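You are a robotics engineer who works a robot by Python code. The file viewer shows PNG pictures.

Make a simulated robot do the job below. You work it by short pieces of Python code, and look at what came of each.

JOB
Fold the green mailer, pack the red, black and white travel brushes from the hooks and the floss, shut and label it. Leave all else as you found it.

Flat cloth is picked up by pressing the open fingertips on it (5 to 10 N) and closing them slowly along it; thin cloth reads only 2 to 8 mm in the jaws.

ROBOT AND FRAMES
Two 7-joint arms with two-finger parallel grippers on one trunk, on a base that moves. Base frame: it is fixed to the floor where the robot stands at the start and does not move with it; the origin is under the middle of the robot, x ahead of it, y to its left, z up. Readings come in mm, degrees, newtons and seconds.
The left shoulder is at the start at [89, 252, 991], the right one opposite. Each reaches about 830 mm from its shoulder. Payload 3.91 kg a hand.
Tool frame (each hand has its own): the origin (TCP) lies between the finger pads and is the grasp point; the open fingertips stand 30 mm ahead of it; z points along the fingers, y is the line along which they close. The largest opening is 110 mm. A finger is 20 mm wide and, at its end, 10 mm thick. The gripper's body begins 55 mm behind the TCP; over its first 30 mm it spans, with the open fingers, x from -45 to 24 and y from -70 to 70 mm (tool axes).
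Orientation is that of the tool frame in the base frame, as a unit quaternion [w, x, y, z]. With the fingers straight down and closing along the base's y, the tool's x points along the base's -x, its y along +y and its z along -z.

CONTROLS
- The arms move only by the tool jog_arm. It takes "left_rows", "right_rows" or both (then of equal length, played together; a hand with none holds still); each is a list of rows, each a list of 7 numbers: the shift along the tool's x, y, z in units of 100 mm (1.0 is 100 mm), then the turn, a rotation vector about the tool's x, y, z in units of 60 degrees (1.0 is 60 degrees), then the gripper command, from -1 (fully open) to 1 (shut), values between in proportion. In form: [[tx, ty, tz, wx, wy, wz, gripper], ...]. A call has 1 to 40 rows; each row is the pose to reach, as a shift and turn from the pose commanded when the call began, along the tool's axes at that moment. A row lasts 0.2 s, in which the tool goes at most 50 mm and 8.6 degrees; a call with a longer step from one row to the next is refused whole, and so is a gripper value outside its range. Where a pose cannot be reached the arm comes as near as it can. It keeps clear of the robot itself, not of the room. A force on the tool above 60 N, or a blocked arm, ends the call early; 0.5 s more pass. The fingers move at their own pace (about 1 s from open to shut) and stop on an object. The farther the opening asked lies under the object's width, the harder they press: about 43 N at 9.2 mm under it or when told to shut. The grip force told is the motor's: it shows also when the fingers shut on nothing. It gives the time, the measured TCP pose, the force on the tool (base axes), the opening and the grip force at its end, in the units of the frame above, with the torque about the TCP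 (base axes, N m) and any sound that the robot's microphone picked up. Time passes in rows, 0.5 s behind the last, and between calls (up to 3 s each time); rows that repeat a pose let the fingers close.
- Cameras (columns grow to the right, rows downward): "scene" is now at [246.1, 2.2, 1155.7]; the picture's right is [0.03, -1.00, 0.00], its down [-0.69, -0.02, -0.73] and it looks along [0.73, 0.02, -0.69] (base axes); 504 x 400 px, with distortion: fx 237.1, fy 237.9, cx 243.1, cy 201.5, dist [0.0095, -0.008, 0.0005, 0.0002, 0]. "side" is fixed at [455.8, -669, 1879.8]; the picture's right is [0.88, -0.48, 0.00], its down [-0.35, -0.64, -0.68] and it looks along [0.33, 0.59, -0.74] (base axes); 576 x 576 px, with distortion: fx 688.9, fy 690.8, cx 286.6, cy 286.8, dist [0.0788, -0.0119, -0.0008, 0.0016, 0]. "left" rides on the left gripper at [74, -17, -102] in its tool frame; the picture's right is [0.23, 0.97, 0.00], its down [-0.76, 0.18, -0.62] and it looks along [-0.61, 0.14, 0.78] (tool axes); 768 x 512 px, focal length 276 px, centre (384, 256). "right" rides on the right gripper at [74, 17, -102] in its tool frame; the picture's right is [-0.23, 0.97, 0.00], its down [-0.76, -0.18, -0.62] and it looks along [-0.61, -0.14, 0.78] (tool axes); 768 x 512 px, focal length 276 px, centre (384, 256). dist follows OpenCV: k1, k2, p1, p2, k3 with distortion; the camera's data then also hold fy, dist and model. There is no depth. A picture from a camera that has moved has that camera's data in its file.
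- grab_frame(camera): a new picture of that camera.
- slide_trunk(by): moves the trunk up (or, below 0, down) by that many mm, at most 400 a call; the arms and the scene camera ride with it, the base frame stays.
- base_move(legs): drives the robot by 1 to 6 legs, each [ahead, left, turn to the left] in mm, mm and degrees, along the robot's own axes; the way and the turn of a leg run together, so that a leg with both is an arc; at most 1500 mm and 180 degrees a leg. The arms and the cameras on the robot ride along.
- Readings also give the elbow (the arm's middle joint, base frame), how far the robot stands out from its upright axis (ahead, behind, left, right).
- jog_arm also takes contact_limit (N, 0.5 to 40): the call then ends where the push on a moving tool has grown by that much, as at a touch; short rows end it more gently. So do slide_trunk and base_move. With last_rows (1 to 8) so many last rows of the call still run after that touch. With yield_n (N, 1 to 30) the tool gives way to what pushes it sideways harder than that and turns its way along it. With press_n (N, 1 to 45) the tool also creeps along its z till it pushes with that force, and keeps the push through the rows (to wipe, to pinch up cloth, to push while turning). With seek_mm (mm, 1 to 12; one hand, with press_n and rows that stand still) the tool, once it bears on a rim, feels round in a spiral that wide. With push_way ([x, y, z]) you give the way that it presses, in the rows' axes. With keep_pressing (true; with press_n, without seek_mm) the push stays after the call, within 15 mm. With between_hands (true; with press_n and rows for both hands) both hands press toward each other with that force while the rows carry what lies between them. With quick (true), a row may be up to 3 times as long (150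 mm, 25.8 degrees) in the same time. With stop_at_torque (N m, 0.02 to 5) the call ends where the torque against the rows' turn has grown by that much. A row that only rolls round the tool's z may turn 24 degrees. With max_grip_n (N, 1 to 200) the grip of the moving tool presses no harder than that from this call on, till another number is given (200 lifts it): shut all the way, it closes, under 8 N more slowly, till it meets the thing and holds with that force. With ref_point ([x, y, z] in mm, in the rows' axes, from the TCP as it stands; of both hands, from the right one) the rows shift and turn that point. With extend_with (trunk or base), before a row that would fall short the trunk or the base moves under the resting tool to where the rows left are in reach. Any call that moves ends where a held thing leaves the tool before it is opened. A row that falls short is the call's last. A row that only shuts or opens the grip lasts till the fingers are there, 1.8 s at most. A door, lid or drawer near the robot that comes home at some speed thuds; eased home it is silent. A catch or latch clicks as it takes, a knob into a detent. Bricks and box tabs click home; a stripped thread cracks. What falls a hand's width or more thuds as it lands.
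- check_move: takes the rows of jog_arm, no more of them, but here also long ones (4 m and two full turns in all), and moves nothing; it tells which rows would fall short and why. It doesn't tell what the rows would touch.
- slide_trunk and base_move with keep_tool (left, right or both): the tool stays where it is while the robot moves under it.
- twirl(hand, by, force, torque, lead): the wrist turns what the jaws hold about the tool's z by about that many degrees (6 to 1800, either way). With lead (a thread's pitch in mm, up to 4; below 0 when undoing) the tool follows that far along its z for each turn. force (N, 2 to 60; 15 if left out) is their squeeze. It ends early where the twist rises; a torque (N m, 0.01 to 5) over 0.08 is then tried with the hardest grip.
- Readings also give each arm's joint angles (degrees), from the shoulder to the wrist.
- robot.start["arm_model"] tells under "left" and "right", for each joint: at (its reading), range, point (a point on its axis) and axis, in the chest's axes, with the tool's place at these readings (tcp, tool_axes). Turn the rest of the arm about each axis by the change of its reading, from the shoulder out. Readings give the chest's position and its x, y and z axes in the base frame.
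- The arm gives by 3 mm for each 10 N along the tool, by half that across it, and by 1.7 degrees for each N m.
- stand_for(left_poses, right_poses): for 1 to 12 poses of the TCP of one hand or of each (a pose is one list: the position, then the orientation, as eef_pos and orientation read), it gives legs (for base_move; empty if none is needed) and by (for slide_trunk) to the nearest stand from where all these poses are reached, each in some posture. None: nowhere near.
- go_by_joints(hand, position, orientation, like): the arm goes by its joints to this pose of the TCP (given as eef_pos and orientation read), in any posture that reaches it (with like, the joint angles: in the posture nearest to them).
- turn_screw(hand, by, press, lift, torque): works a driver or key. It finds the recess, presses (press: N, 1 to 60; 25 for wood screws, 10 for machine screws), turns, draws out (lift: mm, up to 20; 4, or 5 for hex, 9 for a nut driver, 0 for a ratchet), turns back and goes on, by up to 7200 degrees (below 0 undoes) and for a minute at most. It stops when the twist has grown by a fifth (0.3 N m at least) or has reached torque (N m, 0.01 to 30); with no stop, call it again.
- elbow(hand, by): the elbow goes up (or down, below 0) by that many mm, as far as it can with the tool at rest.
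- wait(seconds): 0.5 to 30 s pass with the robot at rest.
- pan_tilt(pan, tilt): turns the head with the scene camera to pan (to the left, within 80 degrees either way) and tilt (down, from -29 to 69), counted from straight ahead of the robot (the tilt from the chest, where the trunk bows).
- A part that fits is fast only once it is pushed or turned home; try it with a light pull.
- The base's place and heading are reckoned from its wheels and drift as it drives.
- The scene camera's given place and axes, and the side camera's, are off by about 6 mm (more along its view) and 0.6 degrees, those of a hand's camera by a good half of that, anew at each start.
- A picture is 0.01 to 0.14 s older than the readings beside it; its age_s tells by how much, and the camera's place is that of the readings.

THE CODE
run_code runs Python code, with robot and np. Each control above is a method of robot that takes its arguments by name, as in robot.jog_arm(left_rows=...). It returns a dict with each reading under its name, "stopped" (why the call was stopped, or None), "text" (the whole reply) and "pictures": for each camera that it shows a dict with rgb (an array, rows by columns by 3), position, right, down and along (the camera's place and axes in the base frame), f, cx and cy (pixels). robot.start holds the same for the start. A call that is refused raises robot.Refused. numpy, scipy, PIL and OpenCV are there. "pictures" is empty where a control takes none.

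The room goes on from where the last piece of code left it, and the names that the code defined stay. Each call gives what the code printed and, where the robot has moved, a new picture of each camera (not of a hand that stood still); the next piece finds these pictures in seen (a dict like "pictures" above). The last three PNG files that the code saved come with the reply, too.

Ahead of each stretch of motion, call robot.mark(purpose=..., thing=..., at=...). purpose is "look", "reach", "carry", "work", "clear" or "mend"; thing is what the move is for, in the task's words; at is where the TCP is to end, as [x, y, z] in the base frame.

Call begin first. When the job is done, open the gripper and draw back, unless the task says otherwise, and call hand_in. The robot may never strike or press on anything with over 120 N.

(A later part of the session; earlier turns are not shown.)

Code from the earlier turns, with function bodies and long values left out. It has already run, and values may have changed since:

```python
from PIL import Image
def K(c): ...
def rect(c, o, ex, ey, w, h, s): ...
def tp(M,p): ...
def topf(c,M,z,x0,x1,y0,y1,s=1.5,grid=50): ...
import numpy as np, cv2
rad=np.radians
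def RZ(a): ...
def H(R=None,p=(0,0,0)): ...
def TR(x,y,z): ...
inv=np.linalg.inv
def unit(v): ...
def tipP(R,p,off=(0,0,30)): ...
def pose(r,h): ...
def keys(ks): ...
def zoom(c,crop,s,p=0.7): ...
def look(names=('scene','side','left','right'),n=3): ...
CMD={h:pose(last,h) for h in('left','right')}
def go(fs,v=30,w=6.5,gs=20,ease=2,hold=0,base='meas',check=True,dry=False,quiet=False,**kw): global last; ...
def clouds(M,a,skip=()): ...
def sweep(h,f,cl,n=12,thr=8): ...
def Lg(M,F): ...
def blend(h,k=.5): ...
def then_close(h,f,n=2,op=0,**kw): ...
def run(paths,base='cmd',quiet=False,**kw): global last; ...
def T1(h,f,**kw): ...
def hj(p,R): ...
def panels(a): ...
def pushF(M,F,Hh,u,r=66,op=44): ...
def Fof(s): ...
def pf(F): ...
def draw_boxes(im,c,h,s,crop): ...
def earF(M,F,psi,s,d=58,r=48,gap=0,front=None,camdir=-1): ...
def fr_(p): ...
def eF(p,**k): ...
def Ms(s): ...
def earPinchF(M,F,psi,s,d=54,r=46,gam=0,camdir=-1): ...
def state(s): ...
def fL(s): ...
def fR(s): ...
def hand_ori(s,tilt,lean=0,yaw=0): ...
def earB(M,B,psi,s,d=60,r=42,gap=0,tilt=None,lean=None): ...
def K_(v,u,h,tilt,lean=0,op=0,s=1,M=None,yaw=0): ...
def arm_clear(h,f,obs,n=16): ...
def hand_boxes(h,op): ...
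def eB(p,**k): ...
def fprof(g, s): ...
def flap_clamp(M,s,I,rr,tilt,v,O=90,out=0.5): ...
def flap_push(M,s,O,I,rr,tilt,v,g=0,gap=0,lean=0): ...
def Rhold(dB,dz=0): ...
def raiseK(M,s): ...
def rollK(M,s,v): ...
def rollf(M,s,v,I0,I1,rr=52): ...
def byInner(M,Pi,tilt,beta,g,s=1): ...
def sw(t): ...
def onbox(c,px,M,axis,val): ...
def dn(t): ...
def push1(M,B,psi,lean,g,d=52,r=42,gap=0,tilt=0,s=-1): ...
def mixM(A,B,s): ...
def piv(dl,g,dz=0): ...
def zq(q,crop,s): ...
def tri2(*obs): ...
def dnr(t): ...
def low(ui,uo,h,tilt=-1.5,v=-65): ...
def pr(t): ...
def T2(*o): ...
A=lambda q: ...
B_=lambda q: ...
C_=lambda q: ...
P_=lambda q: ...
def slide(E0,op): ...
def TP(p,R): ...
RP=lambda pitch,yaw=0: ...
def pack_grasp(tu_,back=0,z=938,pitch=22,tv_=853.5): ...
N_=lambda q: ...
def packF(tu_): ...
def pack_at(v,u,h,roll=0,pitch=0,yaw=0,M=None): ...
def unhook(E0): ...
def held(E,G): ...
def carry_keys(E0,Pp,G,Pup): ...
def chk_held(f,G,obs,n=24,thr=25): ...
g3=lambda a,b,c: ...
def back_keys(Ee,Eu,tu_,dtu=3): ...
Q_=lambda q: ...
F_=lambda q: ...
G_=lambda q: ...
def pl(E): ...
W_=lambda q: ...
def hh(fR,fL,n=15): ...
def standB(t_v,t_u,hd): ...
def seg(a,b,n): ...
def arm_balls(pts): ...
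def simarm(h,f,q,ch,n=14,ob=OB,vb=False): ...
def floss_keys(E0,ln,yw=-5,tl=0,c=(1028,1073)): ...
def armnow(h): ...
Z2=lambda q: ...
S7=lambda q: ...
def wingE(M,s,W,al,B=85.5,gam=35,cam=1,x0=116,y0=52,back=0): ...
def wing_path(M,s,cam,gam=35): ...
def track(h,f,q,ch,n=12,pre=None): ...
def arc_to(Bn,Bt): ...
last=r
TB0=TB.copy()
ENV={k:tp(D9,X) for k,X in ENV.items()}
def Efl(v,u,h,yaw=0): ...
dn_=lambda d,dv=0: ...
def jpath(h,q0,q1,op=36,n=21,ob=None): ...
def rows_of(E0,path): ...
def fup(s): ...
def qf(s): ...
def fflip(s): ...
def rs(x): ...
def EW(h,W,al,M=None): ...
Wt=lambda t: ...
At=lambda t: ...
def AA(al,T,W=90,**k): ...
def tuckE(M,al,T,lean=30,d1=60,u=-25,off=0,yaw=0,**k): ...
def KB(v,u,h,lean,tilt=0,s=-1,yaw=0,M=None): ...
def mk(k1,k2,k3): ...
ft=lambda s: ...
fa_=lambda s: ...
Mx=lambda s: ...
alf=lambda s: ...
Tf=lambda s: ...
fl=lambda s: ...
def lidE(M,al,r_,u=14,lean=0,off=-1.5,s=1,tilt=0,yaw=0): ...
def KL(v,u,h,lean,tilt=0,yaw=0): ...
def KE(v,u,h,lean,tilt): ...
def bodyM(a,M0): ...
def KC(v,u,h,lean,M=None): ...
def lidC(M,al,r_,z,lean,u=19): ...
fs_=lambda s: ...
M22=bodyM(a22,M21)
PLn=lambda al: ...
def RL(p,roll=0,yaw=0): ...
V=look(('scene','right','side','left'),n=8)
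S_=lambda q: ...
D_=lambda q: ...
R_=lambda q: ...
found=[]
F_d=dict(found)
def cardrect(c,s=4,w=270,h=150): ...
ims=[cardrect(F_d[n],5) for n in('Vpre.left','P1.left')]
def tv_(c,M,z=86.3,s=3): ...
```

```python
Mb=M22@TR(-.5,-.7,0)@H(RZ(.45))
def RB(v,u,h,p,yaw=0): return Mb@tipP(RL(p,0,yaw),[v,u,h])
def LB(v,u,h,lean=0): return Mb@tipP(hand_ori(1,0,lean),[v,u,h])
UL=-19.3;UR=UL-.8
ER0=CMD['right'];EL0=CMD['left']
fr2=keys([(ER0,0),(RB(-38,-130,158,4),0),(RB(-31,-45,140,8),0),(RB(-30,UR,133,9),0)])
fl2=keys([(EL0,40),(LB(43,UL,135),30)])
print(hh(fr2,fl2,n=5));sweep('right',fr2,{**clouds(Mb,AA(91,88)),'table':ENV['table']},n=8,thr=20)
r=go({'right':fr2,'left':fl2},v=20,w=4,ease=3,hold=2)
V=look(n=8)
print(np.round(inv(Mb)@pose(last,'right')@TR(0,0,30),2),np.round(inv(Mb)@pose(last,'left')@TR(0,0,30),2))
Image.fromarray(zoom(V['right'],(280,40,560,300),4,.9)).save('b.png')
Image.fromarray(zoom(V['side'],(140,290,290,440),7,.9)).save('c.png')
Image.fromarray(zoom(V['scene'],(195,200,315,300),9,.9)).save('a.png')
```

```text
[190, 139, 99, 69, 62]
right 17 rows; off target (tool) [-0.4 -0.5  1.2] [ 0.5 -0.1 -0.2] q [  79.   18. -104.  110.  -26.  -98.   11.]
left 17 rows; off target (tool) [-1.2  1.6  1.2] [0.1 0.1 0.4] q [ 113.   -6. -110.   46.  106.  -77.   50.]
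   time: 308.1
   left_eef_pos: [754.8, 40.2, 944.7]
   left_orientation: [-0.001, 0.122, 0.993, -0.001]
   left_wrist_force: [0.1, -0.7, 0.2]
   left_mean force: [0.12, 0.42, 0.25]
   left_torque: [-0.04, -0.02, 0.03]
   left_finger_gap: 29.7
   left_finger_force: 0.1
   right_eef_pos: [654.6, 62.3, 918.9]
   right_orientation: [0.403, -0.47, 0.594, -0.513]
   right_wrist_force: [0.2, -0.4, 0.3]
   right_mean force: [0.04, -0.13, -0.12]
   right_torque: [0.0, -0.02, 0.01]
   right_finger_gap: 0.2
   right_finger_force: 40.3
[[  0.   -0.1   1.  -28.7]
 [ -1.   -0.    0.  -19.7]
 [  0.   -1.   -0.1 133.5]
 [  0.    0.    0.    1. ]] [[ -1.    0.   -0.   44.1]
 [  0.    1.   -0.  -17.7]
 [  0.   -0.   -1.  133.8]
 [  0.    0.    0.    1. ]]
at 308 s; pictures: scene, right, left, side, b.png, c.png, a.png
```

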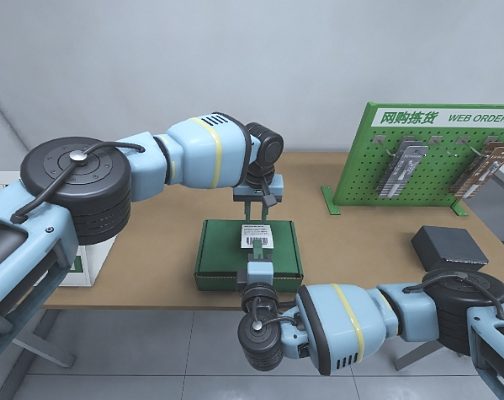

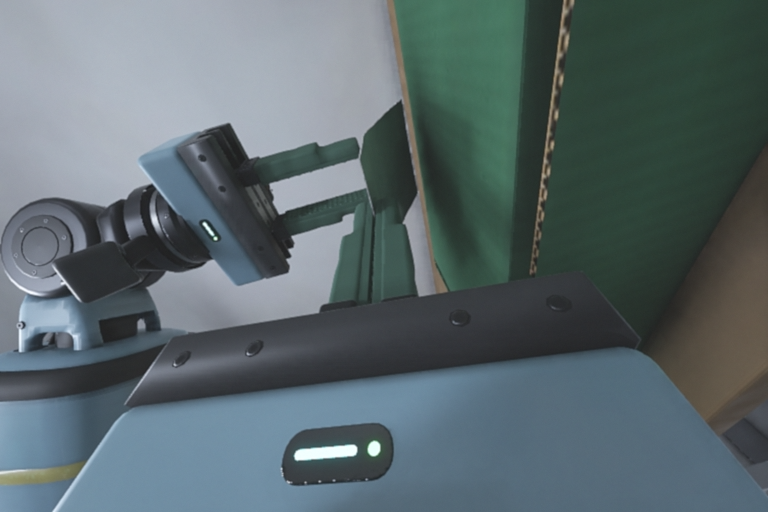

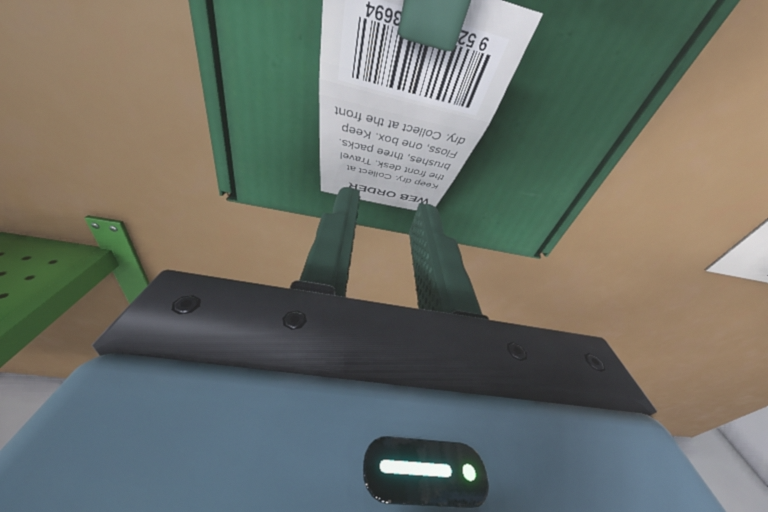

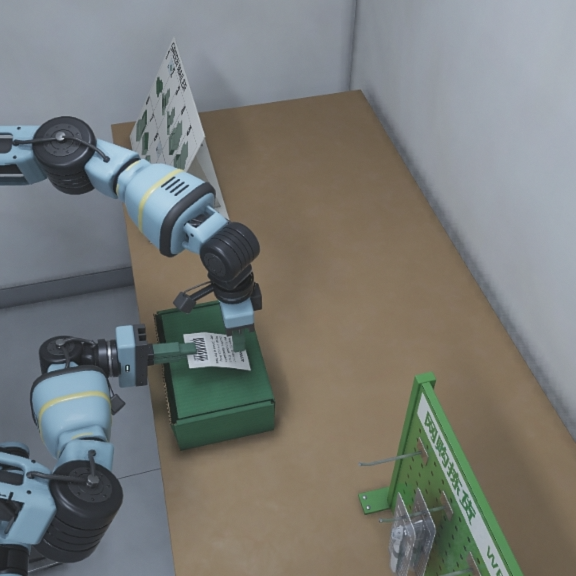

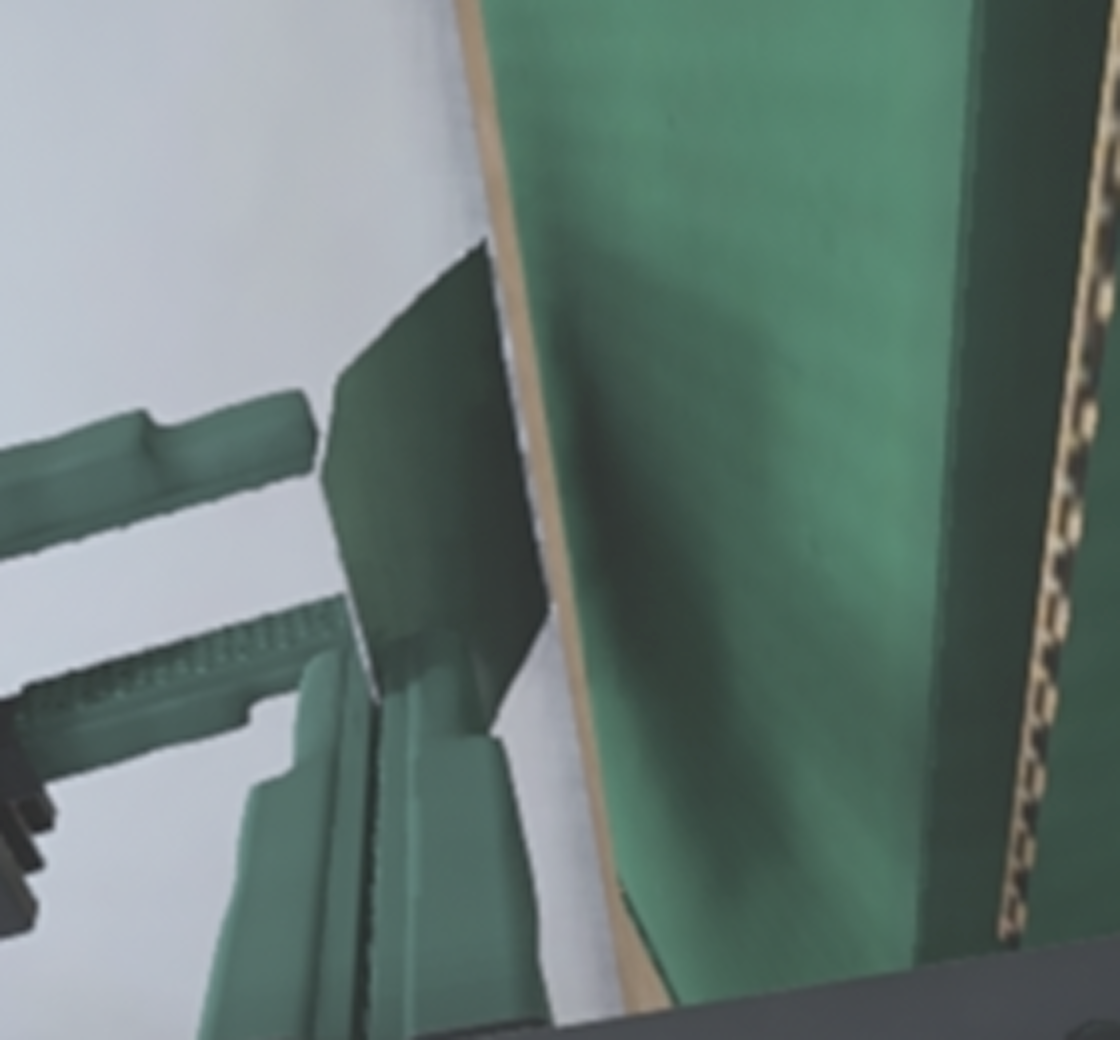

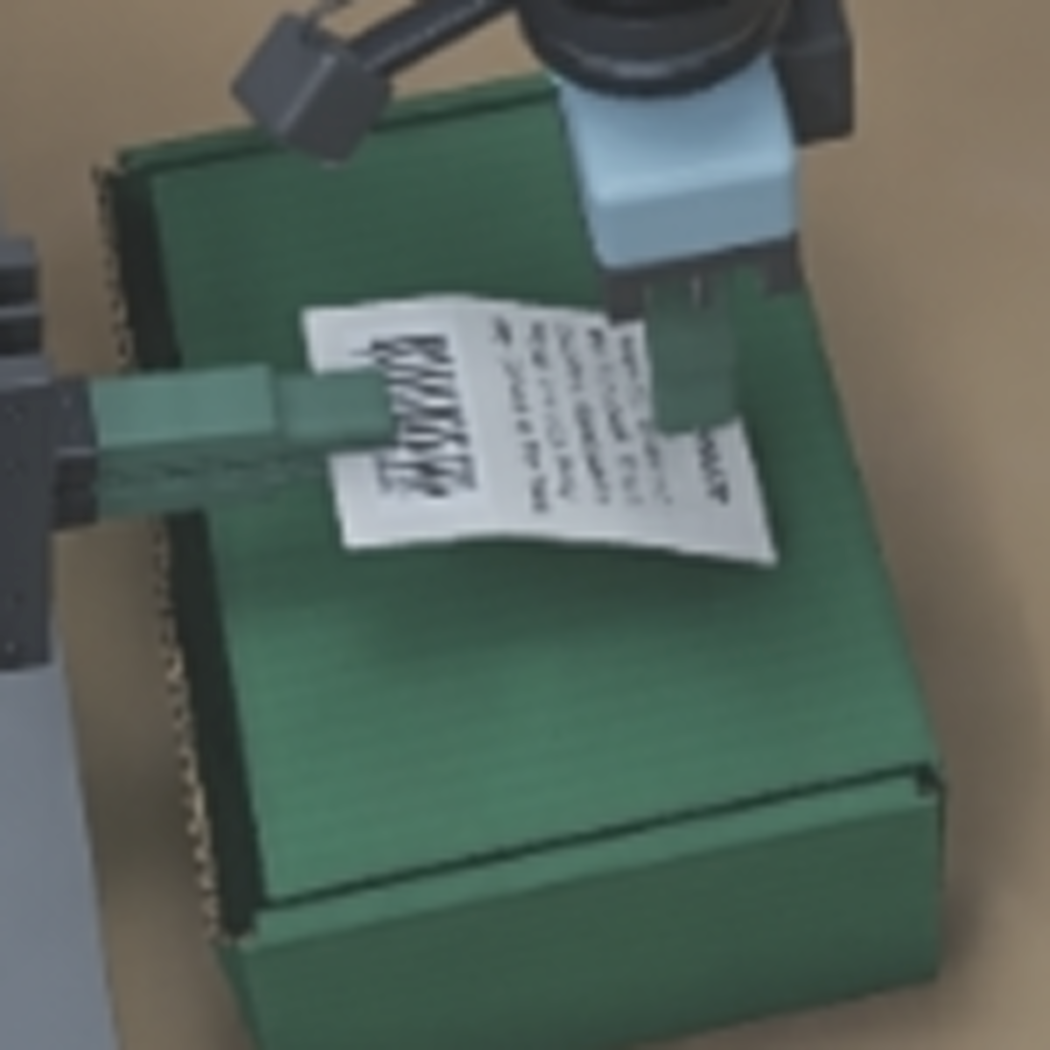

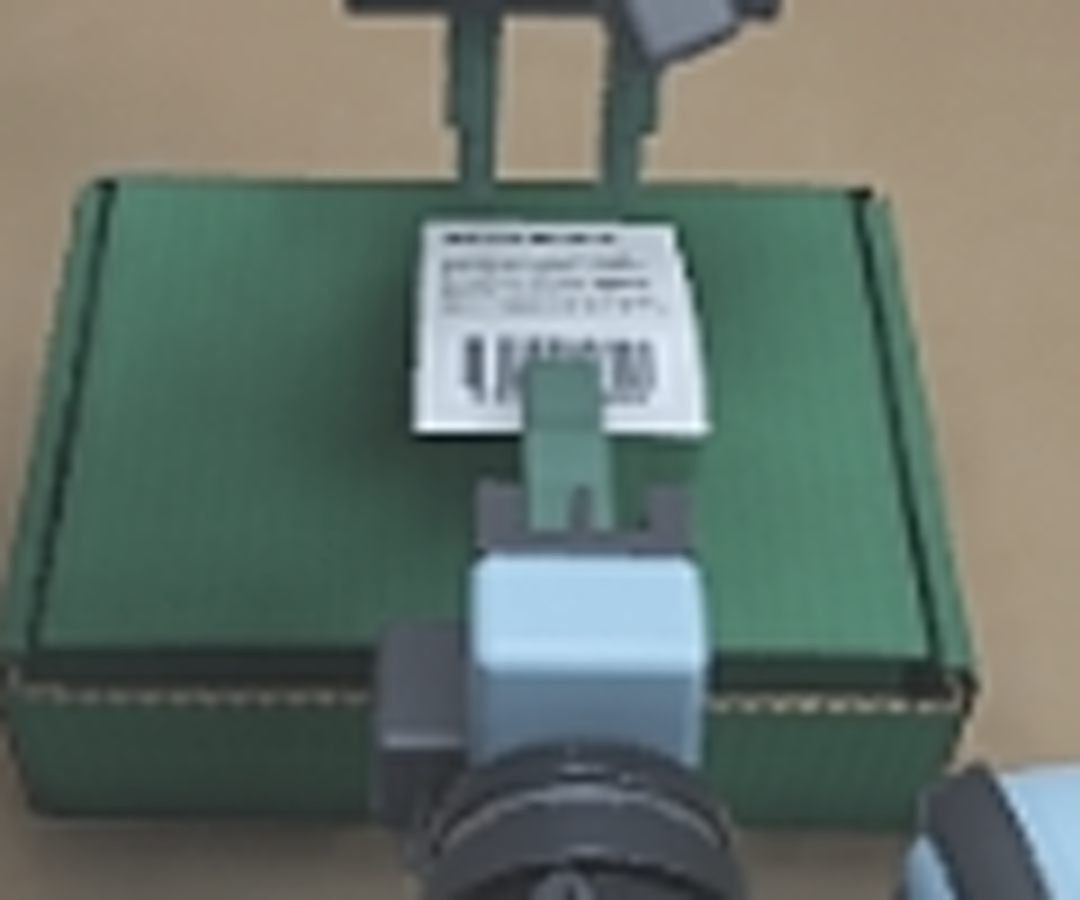

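```python
R_=lambda q:(V['right'],zq(q,(280,40),4));D_=lambda q:(V['side'],zq(q,(140,290),7));S_=lambda q:(V['scene'],zq(q,(195,200),9));Lc_=lambda q:(V['left'],q)
iMb=inv(Mb)
for k,o in {'br':[Lc_((320.5,191)),R_((487,238)),D_((777,565)),S_((673,225))],'bl':[Lc_((434,210)),R_((551,607)),S_((422,221))],'fl':[Lc_((543,13)),D_((302,309)),S_((414,433))],'k1r':[R_((337,378)),D_((505,534)),S_((697,315))]}.items():
    X,e=tri2(*o);print(k,tp(iMb,X).round(1),round(e,1),tp(iMb,tri2(*o[:2])[0]).round(1))
for q in((236,198),(531,252)): print(onbox(V['left'],q,Mb,2,86.3).round(1))
```

```text
br [ 58.  -57.7  95.8] 2.2 [ 57.5 -56.4  96.8]
bl [56.2 18.4 97.1] 1.5 [55.3 18.  97. ]
fl [-47.   18.8 134.6] 1.0 [-46.9  19.3 134.1]
k1r [ -7.9 -57.8 131.3] 2.8 [ -9.7 -57.4 129.9]
[  81.3 -115.7   86.3]
[ 79.4 111.6  86.3]
at 308 s; pictures: none, as the robot has not moved
```

```python
pr_=[(RB(-30,UR,h_,9),0) for h_ in(130,126,122.5)]+[(RB(-30-76*(np.cos(rad(p_))-np.cos(rad(27))),UR,122.5-76*(np.sin(rad(27))-np.sin(rad(p_))),9),0) for p_ in(24,21,18,15,12.5,10.5,9.3,9.3)]
pl_=[(LB(42,UL-1,h_),30) for h_ in(133,130,126,122,117,112,107,102,99,97,97)]
r=run({'right':pr_,'left':pl_},contact_limit=6)
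V=look(n=8)
print(np.round(iMb@pose(last,'right')@TR(0,0,30),2)[:3,3],np.round(iMb@pose(last,'left')@TR(0,0,30),2)[:3,3])
def lab(c,z=86,s=5):
    im=topf(c,Mb,z,-95,95,-85,45,s=s,grid=0);im=(255*(im/255.)**.8).astype('u1')
    P=np.array([((45-u)*s*16,(95-v)*s*16) for v,u in((57,UL+37.8),(57,UL-37.8),(-57,UL-37.8),(-57,UL+37.8))],'i4')
    cv2.polylines(im,[P],True,(255,0,0),1,cv2.LINE_AA,4);return im
Image.fromarray(np.hstack([lab(V['left']),lab(V['side']),lab(V['scene'])])).save('a.png')
Image.fromarray(zoom(V['right'],(280,40,560,300),4,.8)).save('b.png')
```

```text
right 11 rows; off target (tool) [ 0.4 -1.2 -0.2] [ 0.5 -0.2 -0.1] q [  77.   17. -107.  107.  -29.  -97.   14.]
left 11 rows; off target (tool) [-1.6  1.6  1.9] [0.1 0.1 0.4] q [ 109.   -8. -111.   44.  104.  -75.   49.]
   time: 310.5
   left_eef_pos: [754.0, 39.3, 906.0]
   left_orientation: [-0.001, 0.122, 0.993, -0.001]
   left_wrist_force: [0.7, -0.2, -0.2]
   left_torque: [0.03, 0.0, 0.04]
   left_finger_gap: 29.7
   left_finger_force: 0.1
   right_eef_pos: [646.1, 63.5, 887.1]
   right_orientation: [0.404, -0.47, 0.594, -0.513]
   right_wrist_force: [-0.2, 0.3, 0.0]
   right_torque: [0.0, 0.0, 0.02]
   right_finger_gap: 0.2
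   right_finger_force: 40.1
[-37.3 -20.4 101.8] [ 43.6 -18.7  95.1]
at 311 s; pictures: scene, right, left, side, a.png, b.png
```

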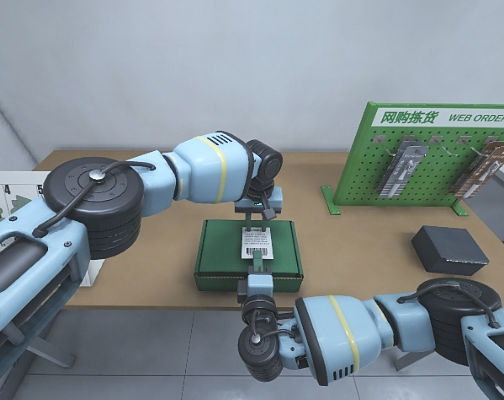

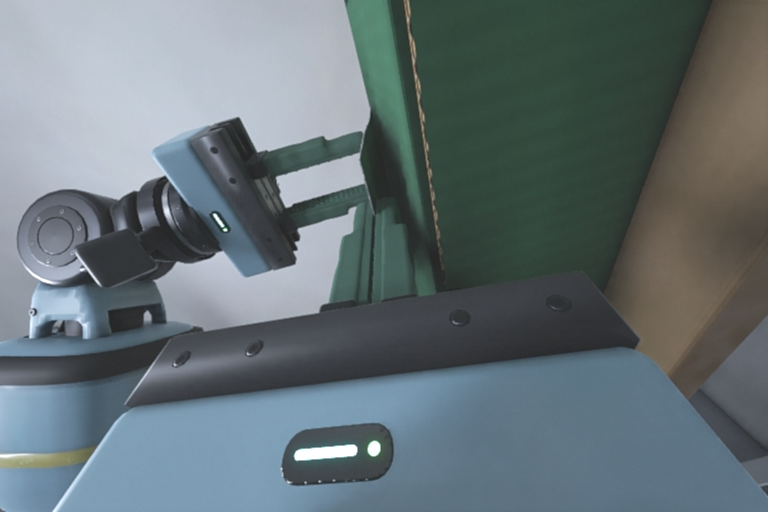

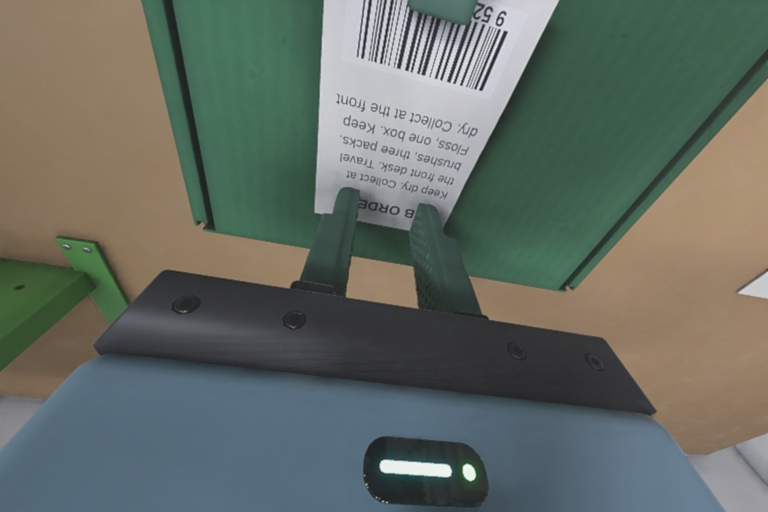

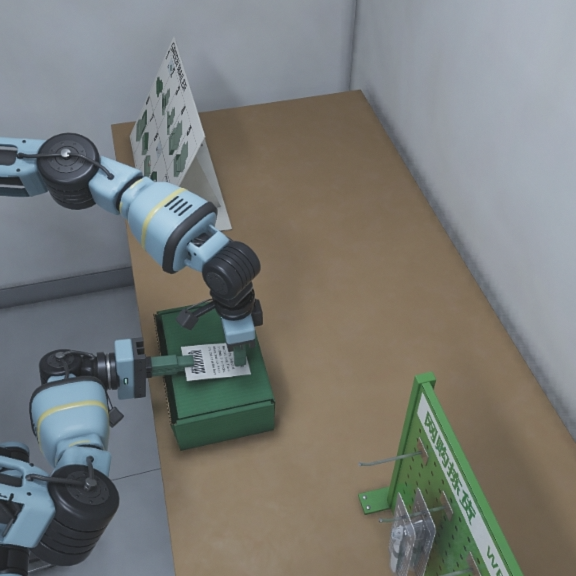

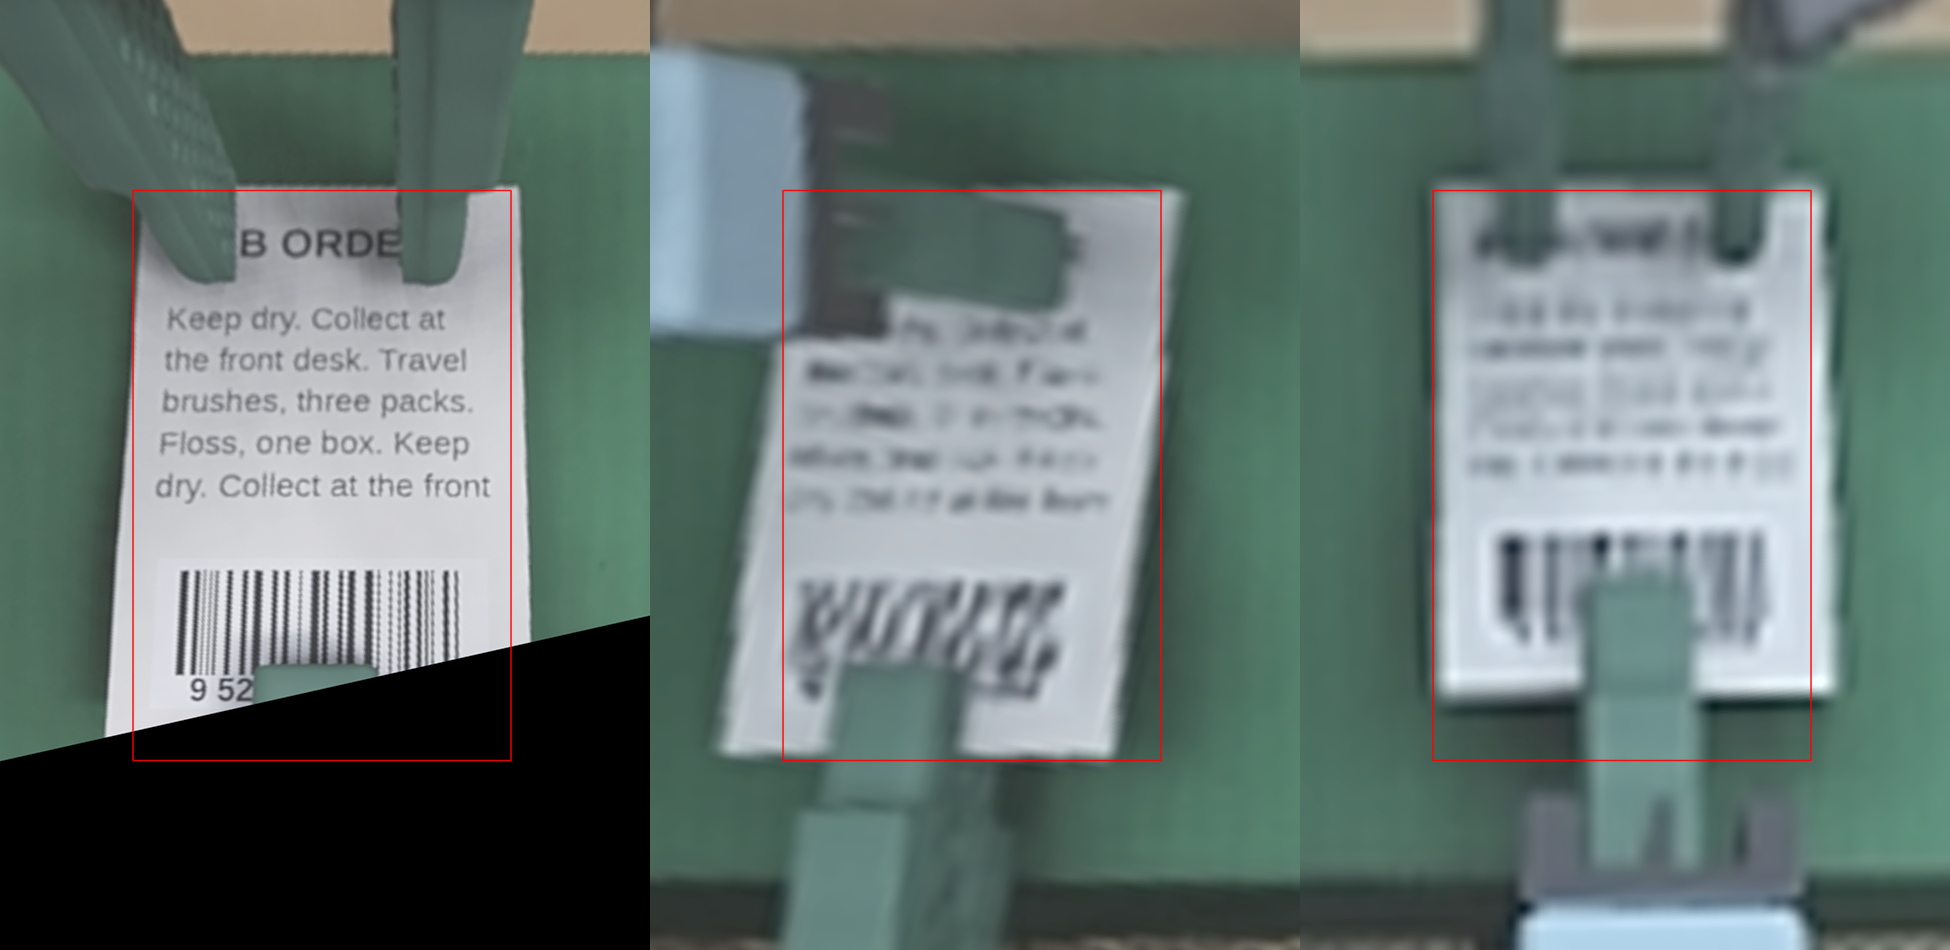

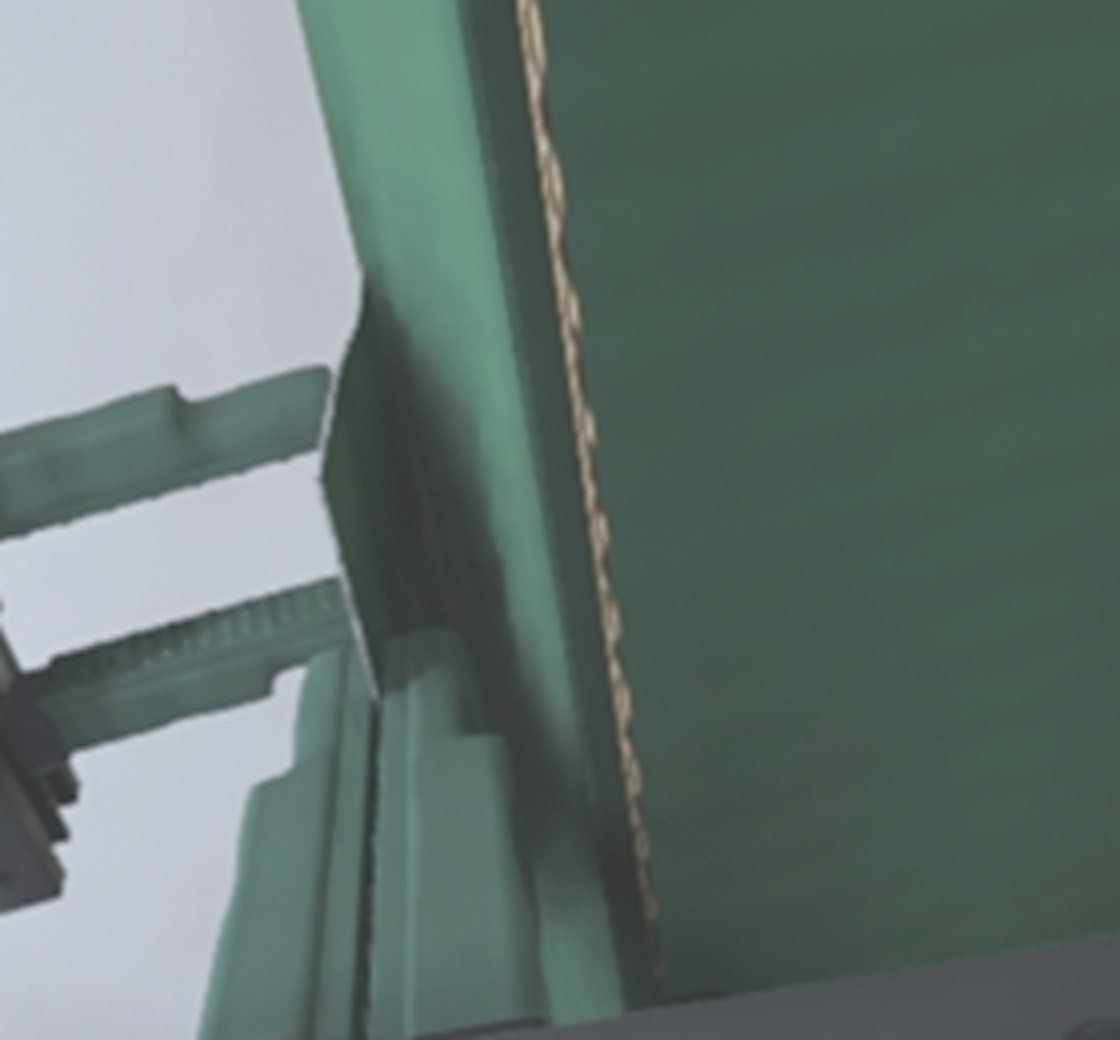

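```python
robot.mark(purpose='work',thing='label',at=LB(42,UL,85)[:3,3].tolist())
r=run({'left':[(CMD['left'],30)]*9},press_n=9,keep_pressing=True)
V=look(n=4)
print(np.round(iMb@pose(last,'right')@TR(0,0,30),2)[:3,3],np.round(iMb@pose(last,'left')@TR(0,0,30),2)[:3,3],last['right_wrist_force'])
Image.fromarray(np.hstack([lab(V['left'],85),lab(V['side'],85)])).save('a.png')
Image.fromarray(zoom(V['right'],(280,40,560,300),4,.7)).save('b.png')
```

```text
left 9 rows; off target (tool) [-0.3  1.3 12.2] [-0.  -0.   0.4] q [ 108.   -8. -111.   43.  103.  -74.   49.]
   time: 312.6
   left_eef_pos: [752.7, 39.3, 895.7]
   left_orientation: [0.0, 0.122, 0.993, 0.0]
   left_wrist_force: [-0.8, 0.8, 7.4]
   left_mean force: [-0.58, 0.76, 6.23]
   left_still pressing with: 9
   left_torque: [-0.02, -0.03, 0.03]
   left_finger_gap: 29.7
   left_finger_force: 0.1
[-37.5 -20.3 101.3] [ 42.4 -19.   84.8] [0.8, -0.8, -0.1]
at 313 s; pictures: scene, left, side, a.png, b.png
```

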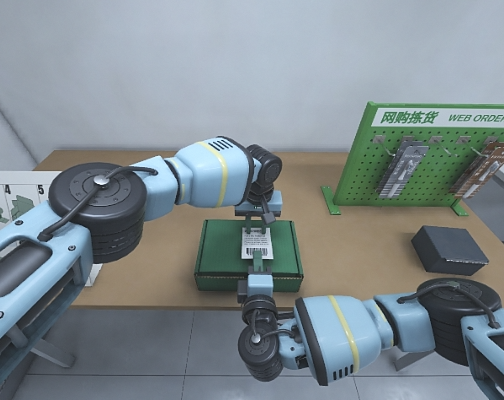

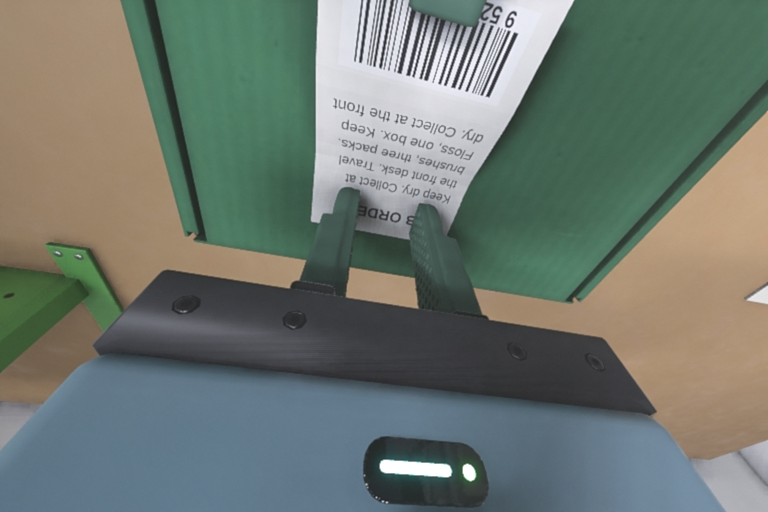

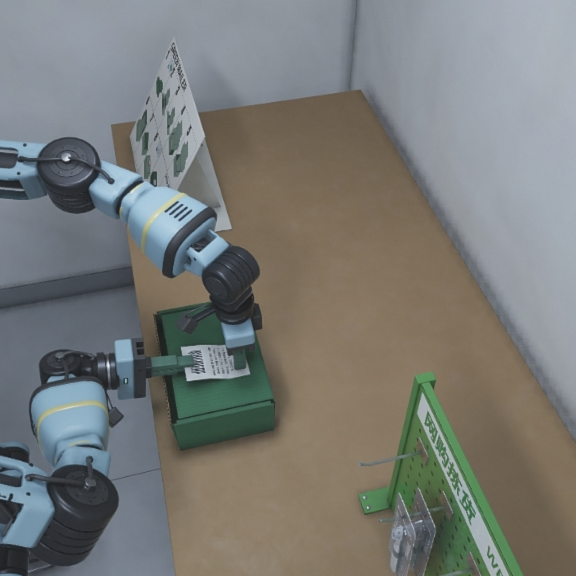

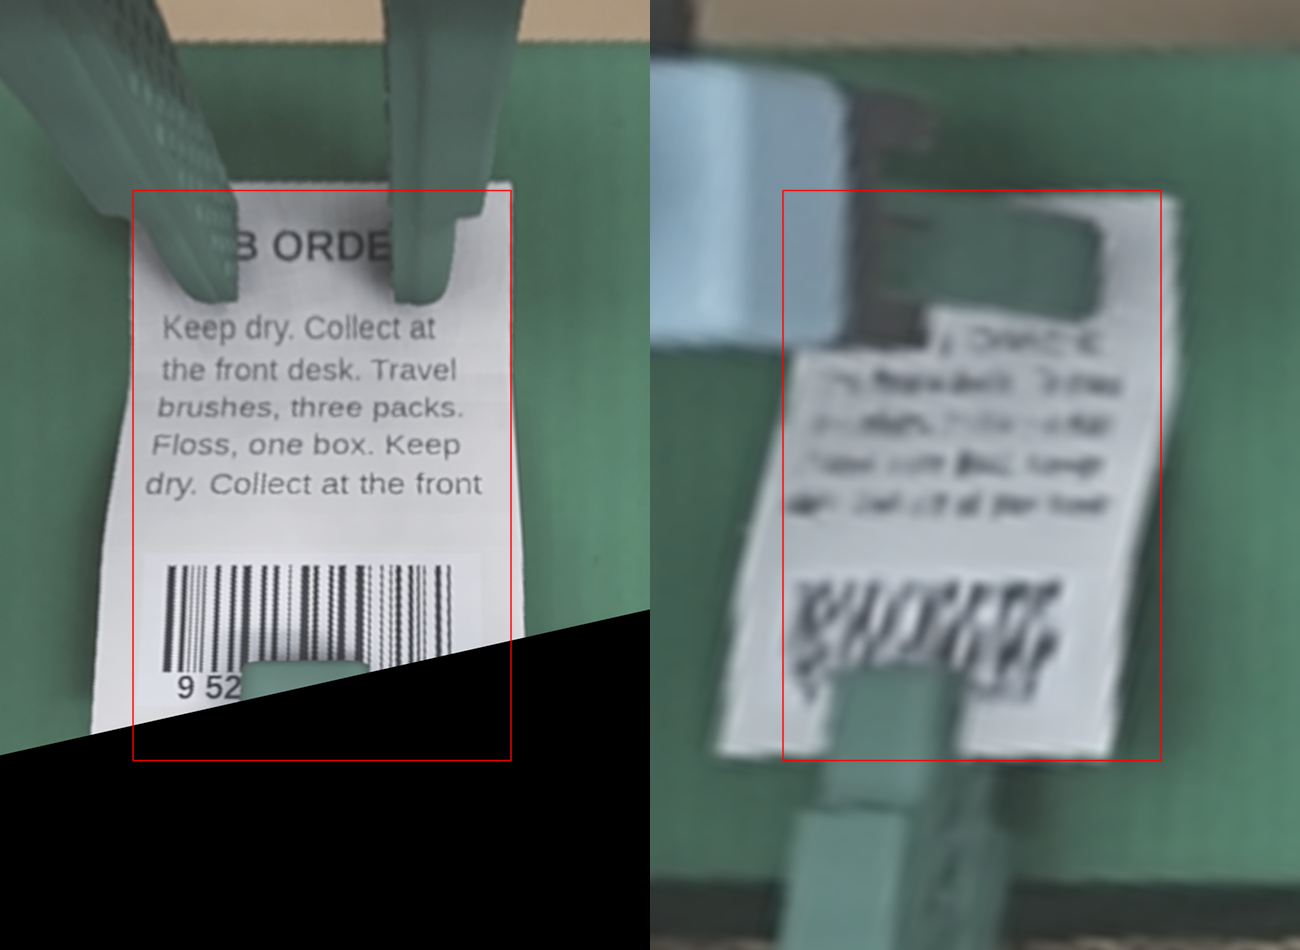

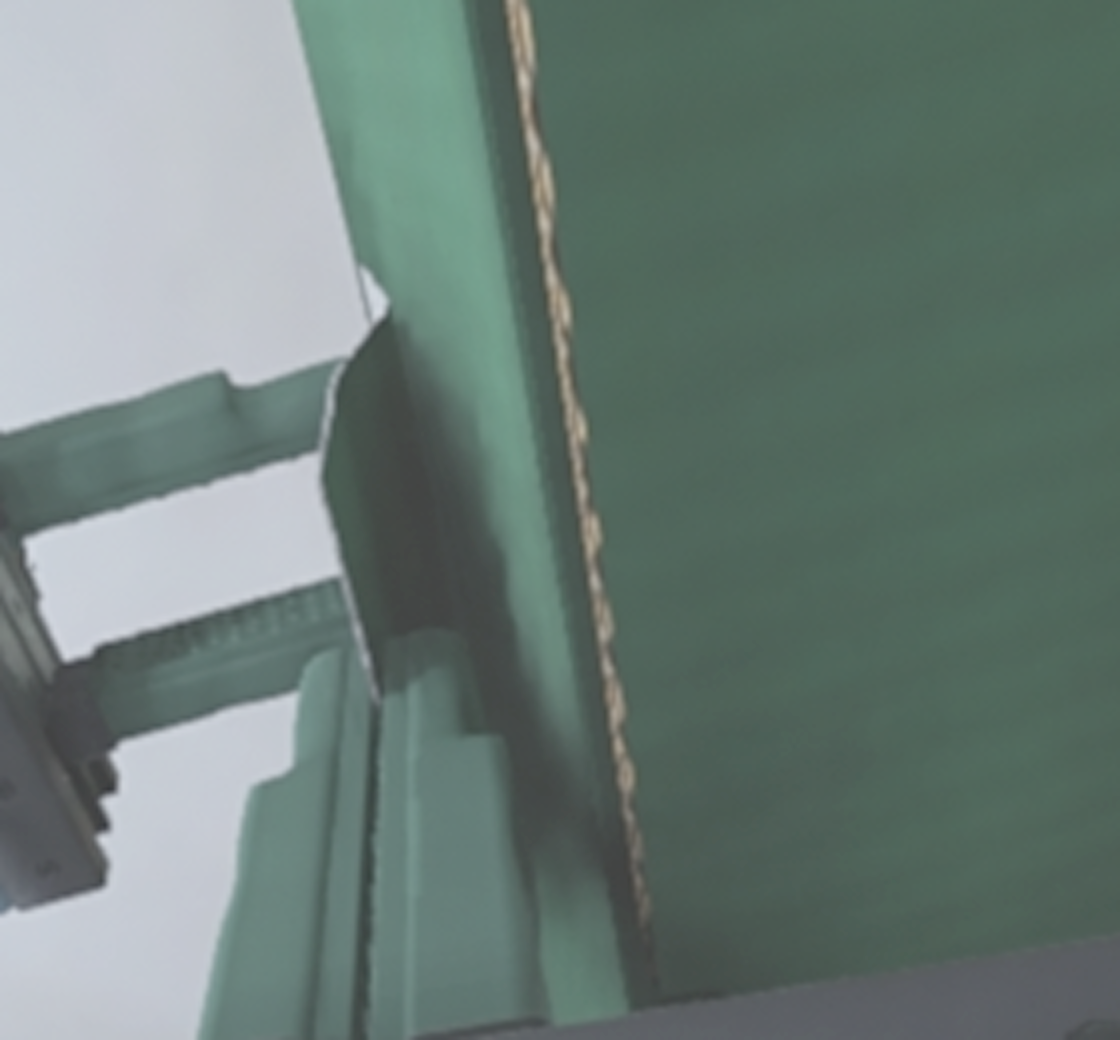

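```python
ER0=CMD['right'];up_=lambda dv,dh,du=0:Mb@TR(dv,du,dh)@iMb@ER0
faw=keys([(up_(-34,3),9),(up_(-52,10,-25),16),(RB(-92,-120,135,7),34),(RB(-90,-235,140,5),50)])
pp=[(up_(0,1),8),(up_(0,2),8),(up_(-5,2),8),(up_(-14,2),8),(up_(-24,2),8),(up_(-34,3),9)]+T1('right',faw,v=30,w=5,ease=2)
sweep('right',faw,{**clouds(Mb,AA(91,88)),'table':ENV['table']},n=10,thr=10)
robot.mark(purpose='clear',thing='label',at=faw(1)[0][:3,3].tolist())
r=run({'right':pp})
V=look(n=4)
print(np.round(iMb@pose(last,'left')@TR(0,0,30),2)[:3,3],last['left_wrist_force'])
Image.fromarray(np.hstack([lab(V['left'],84),lab(V['side'],84),lab(V['scene'],84)])).save('a.png')
Image.fromarray(zoom(V['side'],(140,290,290,455),7,.8)).save('c.png')
```

```text
0.0 [('f+', 'F', 9.0), ('F+', 'F', 4.9), ('f+', 'L', 6.4), ('f+', 'T', 8.1)]
0.11 [('f+', 'F', 9.0)]
right 16 rows; off target (tool) [ 2.  -1.2 -1. ] [ 0.2 -0.3 -0. ] q [  77.   58. -112.  132.  -47.  -86.   21.]
   time: 316.3
   right_eef_pos: [542.9, -134.2, 925.0]
   right_orientation: [0.42, -0.457, 0.577, -0.531]
   right_wrist_force: [0.2, 0.1, 0.2]
   right_torque: [-0.01, -0.02, 0.05]
   right_finger_gap: 50.1
   right_finger_force: 0.0
[ 42.4 -19.1  84.6] [-1.8, 0.8, 8.4]
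at 316 s; pictures: scene, right, side, a.png, c.png
```

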